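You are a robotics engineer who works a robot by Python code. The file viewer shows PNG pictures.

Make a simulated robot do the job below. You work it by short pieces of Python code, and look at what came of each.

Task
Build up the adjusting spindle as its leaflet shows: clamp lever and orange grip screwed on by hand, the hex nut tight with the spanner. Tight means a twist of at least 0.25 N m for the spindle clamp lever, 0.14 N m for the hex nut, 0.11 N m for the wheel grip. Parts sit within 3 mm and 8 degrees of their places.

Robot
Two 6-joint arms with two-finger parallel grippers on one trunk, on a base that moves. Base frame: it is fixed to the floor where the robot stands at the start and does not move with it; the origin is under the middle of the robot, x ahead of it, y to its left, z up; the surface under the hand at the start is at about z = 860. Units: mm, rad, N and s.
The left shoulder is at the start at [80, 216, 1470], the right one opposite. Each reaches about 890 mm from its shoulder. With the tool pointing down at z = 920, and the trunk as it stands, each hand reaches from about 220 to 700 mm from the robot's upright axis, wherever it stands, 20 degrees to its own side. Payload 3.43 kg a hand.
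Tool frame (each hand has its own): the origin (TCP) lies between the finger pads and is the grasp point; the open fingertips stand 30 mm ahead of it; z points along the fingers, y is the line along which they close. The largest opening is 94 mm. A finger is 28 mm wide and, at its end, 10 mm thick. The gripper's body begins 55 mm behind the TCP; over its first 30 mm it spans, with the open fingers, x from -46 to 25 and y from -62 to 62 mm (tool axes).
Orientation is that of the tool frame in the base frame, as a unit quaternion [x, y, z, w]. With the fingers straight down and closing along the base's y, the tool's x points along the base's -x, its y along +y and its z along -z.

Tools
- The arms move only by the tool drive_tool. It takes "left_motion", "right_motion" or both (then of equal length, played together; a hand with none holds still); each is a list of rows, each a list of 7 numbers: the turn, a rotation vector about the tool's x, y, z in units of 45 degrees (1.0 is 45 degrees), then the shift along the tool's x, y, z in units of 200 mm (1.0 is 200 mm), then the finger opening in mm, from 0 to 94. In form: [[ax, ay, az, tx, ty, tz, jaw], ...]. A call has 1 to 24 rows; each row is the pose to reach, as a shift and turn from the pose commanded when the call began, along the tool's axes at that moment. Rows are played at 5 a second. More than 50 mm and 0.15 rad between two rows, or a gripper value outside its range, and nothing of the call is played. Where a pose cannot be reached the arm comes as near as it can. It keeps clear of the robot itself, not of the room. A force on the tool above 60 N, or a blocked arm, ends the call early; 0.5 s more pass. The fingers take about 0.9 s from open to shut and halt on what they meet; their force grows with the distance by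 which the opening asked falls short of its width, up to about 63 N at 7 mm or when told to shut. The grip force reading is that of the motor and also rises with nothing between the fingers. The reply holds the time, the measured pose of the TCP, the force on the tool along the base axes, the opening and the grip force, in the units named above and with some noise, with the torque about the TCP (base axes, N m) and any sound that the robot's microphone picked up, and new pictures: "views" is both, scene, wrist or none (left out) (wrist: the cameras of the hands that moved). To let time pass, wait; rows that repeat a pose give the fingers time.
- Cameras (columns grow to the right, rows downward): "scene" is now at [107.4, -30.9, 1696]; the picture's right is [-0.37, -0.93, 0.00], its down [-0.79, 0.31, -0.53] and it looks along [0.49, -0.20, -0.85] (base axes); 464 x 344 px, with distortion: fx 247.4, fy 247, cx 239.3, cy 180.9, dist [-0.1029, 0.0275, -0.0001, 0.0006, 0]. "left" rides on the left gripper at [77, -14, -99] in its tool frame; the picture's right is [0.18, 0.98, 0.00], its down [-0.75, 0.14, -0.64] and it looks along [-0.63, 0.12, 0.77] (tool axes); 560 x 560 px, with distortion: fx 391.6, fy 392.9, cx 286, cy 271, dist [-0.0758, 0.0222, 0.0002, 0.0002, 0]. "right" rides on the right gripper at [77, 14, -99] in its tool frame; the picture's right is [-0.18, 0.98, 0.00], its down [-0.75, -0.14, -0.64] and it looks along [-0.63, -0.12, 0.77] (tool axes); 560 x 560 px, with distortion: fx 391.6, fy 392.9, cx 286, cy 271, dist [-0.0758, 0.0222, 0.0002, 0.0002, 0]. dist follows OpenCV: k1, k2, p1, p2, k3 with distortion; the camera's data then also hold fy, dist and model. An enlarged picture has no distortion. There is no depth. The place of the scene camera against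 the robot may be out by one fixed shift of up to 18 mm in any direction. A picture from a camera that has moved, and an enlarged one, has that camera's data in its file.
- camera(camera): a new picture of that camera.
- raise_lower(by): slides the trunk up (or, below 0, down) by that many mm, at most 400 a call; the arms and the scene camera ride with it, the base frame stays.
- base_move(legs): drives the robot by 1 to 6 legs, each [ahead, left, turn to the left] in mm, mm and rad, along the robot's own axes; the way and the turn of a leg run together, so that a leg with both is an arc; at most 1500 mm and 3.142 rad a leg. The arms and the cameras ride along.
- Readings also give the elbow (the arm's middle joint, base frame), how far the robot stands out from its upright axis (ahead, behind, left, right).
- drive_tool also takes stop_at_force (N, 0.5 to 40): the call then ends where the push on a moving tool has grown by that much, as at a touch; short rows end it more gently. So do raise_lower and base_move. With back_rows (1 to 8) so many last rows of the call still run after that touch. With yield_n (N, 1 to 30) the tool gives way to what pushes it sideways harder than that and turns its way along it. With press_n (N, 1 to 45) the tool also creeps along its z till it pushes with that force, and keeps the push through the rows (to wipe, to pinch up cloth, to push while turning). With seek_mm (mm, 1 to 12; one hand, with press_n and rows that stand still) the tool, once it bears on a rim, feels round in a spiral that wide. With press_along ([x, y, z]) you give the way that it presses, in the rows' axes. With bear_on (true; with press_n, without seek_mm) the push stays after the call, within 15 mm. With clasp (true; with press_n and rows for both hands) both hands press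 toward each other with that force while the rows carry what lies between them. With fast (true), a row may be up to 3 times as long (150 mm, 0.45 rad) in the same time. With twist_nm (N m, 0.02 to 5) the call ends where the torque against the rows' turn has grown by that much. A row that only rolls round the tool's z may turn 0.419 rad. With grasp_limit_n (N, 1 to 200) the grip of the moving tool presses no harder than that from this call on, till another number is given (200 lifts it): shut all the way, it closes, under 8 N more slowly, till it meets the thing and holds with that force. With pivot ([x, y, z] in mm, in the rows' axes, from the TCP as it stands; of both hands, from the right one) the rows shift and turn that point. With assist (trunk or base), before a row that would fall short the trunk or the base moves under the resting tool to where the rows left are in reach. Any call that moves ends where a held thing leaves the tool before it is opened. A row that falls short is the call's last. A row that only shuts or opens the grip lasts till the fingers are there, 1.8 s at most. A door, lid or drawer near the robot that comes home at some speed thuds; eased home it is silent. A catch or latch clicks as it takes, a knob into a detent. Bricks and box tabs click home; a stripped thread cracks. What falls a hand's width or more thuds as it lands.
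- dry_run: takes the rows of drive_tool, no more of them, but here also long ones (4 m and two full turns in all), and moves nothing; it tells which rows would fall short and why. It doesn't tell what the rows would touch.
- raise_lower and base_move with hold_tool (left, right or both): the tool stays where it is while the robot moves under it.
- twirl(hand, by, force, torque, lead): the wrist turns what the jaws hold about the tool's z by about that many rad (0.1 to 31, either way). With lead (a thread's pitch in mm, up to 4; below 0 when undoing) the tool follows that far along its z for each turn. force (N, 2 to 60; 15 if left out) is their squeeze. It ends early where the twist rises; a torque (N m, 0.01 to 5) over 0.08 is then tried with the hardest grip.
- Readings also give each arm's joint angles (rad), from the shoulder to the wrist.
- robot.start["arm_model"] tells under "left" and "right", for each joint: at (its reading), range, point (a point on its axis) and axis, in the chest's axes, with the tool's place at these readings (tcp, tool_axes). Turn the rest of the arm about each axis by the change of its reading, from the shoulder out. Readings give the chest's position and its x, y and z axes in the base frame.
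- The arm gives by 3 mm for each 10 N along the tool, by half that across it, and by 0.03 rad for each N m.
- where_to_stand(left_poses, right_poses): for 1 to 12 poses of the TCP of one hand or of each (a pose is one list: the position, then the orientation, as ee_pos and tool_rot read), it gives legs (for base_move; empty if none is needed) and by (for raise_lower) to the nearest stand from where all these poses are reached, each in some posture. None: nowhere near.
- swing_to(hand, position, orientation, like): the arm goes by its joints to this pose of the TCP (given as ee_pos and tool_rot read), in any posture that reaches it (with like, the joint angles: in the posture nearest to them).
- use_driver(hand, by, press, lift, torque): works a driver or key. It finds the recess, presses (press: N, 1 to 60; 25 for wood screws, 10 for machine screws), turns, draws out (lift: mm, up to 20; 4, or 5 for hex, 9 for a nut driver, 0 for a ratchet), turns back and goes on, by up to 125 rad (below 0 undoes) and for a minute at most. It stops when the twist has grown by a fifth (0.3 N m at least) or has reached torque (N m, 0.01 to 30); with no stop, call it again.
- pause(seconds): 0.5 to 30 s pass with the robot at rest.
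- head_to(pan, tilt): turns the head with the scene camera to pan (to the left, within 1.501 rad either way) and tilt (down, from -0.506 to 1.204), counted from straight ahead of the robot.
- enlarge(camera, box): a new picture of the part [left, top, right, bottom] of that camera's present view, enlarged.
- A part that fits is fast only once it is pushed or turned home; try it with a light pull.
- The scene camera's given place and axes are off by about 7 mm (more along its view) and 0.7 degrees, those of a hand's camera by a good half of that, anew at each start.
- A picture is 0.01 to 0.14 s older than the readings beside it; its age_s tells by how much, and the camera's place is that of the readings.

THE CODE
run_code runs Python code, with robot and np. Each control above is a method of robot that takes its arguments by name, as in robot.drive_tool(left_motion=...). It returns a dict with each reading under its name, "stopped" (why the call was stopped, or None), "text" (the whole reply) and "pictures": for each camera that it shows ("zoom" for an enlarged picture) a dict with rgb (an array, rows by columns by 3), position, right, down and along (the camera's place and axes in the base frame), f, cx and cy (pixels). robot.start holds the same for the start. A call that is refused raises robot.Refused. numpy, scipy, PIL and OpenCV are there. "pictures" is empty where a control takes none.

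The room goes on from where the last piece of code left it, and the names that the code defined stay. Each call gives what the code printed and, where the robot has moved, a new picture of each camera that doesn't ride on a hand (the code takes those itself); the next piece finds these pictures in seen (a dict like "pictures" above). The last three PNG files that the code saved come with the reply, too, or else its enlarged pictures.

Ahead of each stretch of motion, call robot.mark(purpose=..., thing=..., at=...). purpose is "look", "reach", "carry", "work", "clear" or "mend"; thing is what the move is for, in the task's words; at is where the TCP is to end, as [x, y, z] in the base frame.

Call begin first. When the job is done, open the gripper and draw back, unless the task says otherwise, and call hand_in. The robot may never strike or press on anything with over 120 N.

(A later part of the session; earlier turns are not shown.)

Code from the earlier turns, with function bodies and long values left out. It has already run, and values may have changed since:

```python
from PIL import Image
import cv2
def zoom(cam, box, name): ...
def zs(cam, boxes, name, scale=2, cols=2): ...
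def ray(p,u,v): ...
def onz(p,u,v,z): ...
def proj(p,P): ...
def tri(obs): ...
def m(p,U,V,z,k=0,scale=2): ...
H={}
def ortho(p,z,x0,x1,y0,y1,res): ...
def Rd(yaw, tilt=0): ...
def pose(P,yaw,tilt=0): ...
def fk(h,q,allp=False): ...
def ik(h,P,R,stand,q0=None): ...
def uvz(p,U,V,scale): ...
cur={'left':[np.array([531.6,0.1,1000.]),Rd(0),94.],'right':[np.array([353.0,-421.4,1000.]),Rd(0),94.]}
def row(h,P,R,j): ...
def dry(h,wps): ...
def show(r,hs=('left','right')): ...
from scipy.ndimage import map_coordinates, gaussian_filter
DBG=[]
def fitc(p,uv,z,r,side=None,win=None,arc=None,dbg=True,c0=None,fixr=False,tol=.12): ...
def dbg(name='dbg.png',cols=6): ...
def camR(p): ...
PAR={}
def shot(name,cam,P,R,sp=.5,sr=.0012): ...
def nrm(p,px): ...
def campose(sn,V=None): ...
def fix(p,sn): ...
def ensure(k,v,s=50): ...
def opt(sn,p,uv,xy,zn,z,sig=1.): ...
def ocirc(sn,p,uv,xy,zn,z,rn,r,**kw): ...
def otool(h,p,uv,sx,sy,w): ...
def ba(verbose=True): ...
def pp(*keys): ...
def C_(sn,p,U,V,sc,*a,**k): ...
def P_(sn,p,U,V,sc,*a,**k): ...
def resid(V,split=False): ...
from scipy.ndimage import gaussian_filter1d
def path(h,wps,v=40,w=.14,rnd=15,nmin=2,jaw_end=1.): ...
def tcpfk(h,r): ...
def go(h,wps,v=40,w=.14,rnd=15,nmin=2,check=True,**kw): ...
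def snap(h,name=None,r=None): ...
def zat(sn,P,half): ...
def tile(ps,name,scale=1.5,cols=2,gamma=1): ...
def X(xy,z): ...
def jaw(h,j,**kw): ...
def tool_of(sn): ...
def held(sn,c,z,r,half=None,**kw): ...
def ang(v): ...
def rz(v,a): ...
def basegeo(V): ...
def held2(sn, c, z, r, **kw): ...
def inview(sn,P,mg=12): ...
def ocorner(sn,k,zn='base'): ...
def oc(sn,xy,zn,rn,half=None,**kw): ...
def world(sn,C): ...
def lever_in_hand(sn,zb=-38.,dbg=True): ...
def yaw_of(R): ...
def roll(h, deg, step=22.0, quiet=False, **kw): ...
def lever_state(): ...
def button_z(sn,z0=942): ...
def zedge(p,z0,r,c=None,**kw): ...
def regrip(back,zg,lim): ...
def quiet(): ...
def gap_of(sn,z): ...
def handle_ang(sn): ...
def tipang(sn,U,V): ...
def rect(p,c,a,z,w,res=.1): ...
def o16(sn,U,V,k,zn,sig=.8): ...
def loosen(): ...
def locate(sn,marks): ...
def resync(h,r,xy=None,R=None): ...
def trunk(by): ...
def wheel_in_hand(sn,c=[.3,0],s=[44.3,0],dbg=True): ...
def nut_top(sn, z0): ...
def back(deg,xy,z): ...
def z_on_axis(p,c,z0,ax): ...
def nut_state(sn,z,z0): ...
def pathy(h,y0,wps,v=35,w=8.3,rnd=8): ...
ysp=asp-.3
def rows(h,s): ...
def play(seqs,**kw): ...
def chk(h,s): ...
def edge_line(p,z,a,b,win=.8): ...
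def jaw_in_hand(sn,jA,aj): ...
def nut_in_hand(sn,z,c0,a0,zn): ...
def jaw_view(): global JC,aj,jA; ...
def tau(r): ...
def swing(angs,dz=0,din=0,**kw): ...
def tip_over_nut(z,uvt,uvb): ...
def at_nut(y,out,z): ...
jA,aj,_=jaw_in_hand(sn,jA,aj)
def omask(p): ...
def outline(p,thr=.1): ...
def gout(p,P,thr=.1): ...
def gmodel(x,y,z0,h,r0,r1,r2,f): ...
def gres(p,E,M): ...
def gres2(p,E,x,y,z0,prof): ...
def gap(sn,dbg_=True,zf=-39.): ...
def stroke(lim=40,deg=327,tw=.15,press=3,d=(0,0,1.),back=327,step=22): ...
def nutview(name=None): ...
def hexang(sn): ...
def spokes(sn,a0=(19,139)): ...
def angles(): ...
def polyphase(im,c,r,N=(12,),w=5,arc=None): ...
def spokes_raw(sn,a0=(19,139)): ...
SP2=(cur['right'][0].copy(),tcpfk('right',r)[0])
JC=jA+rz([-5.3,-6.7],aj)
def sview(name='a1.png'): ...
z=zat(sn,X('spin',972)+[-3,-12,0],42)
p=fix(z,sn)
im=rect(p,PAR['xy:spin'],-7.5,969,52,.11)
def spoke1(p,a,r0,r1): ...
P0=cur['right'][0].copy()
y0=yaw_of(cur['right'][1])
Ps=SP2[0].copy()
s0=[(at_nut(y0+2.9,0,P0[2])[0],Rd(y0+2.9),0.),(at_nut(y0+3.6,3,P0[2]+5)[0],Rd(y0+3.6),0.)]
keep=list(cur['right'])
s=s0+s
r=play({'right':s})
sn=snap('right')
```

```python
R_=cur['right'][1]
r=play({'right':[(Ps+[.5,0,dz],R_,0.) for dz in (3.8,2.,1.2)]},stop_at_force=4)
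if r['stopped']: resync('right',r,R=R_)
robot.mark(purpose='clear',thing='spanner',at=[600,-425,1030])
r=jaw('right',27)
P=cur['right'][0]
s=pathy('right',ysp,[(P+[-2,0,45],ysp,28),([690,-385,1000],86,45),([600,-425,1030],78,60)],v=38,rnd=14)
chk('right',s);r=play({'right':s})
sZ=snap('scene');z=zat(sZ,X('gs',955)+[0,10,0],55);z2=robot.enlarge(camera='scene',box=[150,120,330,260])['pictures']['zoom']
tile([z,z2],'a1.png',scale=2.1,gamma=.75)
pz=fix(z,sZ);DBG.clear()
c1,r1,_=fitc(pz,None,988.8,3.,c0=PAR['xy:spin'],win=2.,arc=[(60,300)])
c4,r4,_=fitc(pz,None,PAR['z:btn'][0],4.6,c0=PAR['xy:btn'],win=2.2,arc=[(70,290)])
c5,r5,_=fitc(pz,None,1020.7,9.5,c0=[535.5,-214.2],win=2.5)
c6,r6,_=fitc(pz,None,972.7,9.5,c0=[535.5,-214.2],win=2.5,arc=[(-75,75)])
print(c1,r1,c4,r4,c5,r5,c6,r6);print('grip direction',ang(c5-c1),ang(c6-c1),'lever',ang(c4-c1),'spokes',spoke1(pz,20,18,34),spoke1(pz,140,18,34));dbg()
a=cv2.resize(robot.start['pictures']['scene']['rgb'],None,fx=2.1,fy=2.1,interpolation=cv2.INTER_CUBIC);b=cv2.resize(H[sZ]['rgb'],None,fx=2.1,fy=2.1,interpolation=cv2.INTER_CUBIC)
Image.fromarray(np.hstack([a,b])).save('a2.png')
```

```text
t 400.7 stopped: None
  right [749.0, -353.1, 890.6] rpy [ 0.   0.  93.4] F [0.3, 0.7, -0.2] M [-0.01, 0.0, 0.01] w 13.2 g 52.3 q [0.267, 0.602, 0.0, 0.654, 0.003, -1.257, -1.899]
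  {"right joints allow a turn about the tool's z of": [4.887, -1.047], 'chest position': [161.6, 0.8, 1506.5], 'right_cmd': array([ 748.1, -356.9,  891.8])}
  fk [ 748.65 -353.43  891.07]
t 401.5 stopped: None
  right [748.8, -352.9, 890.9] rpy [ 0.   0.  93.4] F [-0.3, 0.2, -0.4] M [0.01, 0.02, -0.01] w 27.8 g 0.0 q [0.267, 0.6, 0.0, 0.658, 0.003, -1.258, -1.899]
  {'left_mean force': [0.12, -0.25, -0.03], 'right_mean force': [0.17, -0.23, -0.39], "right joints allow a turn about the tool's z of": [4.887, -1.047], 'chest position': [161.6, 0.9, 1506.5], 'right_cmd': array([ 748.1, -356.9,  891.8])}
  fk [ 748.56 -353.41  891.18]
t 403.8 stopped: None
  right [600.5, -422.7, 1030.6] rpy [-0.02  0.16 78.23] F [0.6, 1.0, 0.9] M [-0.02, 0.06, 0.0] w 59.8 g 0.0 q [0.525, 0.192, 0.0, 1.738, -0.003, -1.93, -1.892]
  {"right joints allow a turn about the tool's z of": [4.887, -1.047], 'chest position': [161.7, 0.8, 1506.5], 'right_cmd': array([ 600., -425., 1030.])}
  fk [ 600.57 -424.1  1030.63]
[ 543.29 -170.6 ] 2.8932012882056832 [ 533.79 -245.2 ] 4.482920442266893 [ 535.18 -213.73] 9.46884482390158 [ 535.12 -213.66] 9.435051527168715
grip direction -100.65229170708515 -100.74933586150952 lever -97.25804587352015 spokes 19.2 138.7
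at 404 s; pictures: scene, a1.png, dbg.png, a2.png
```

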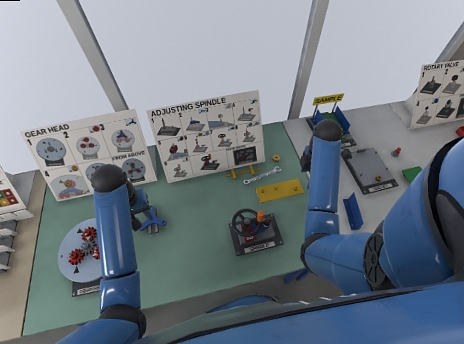

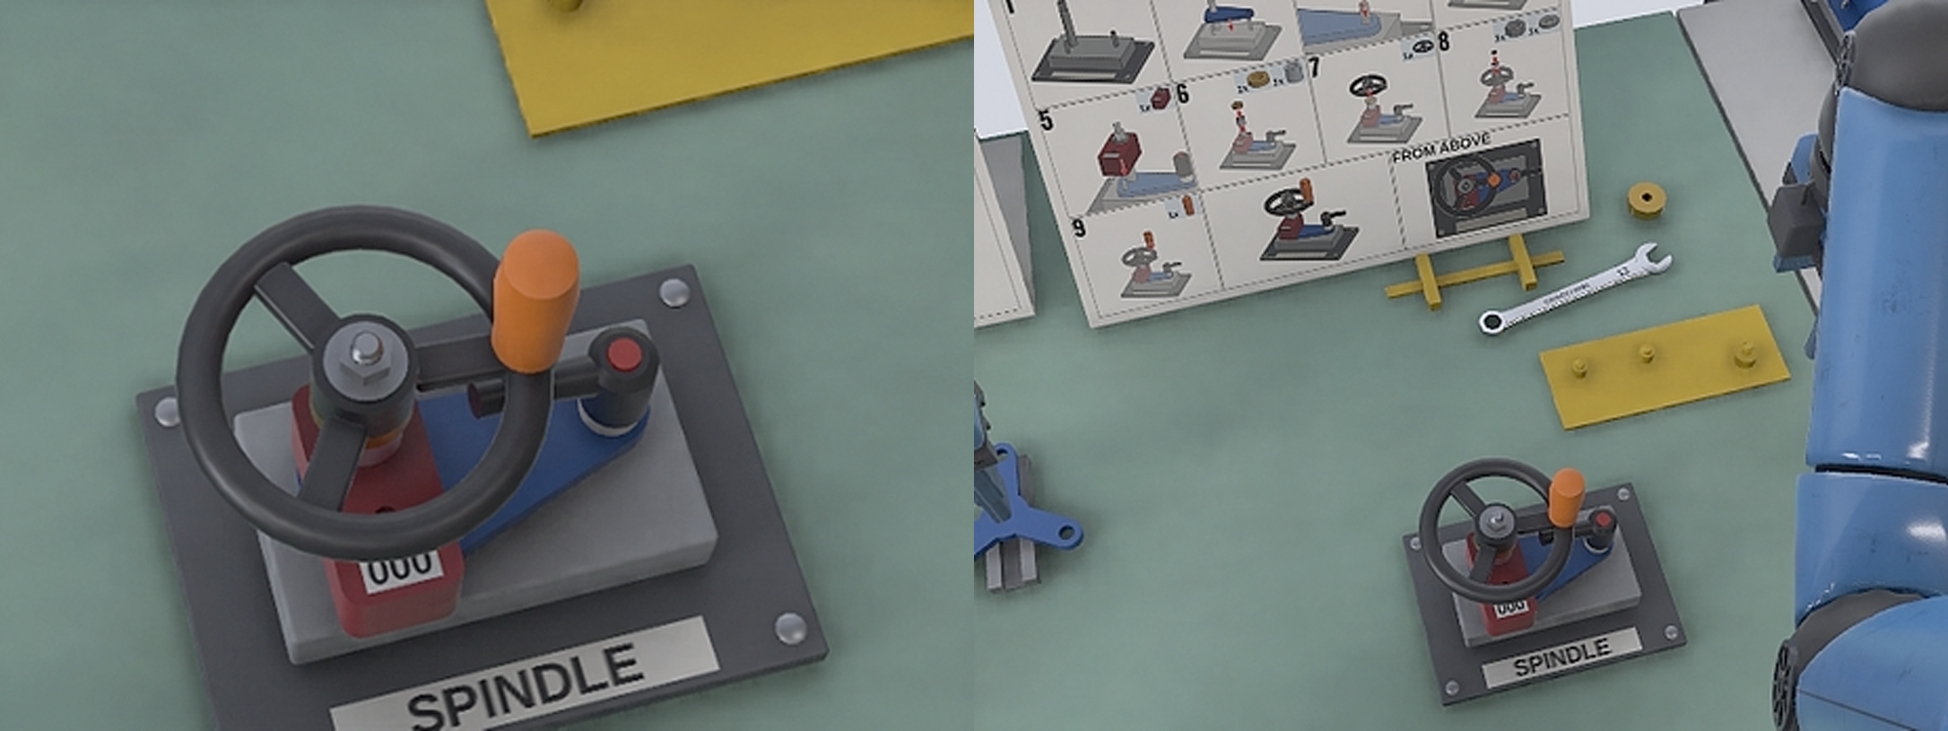

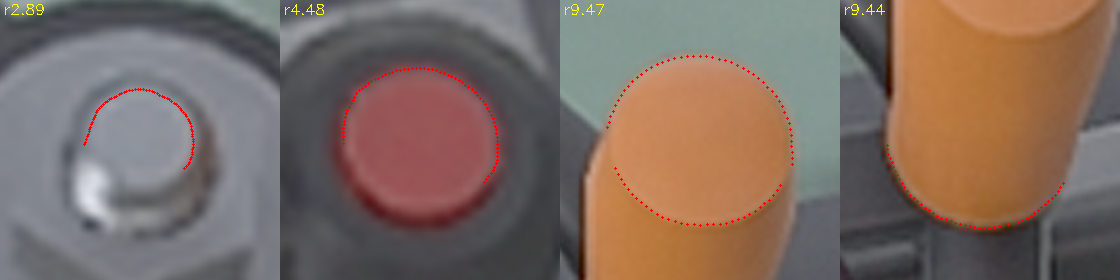

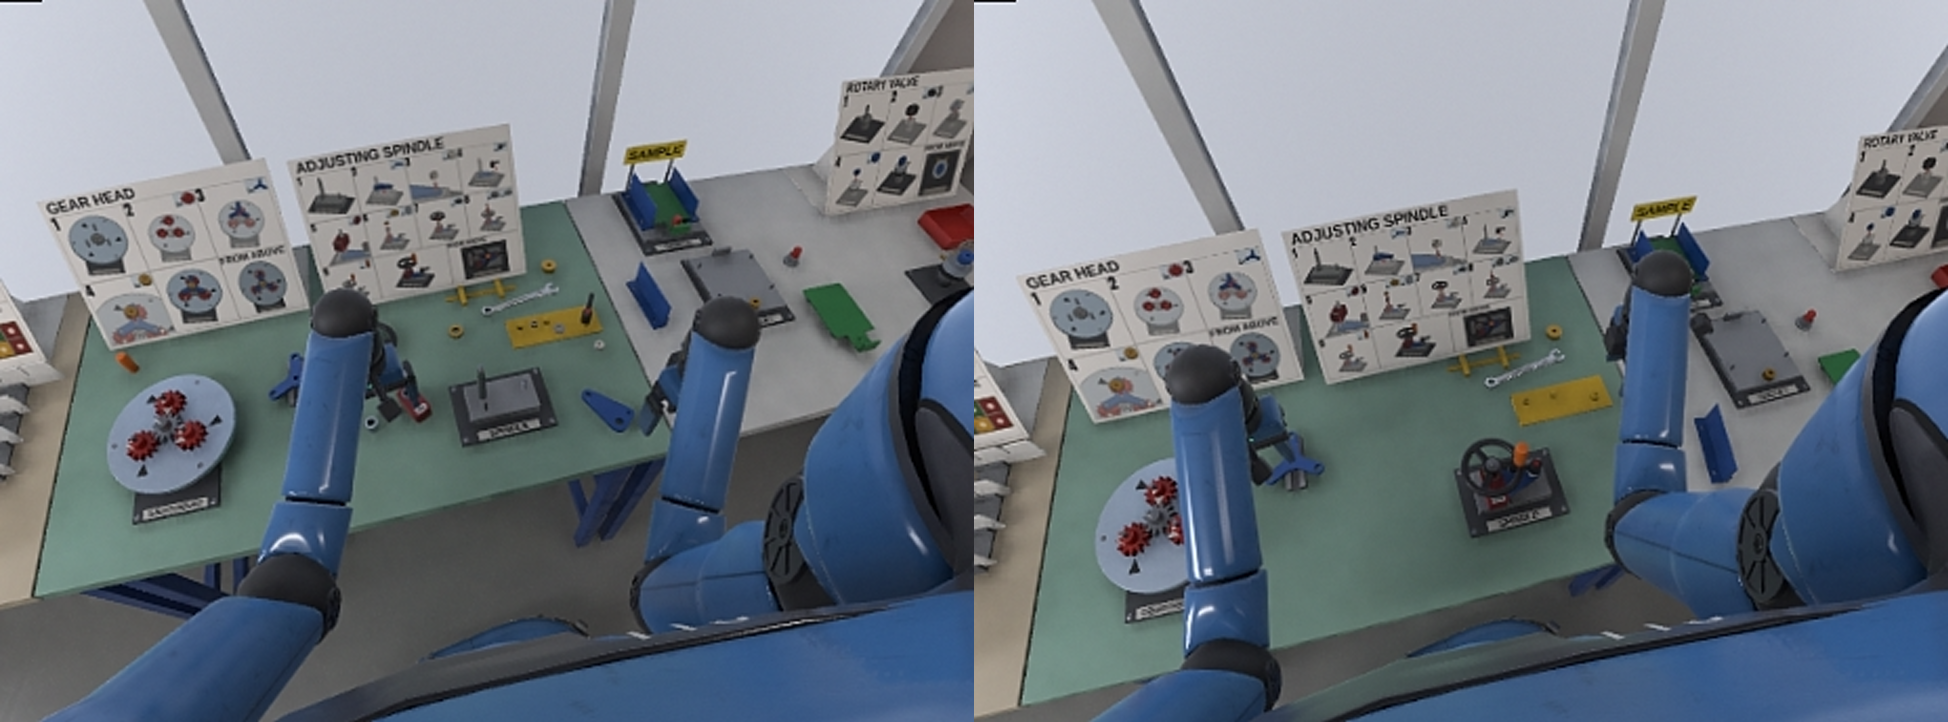

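Request:
hand_in()

```text
Handed in.
```

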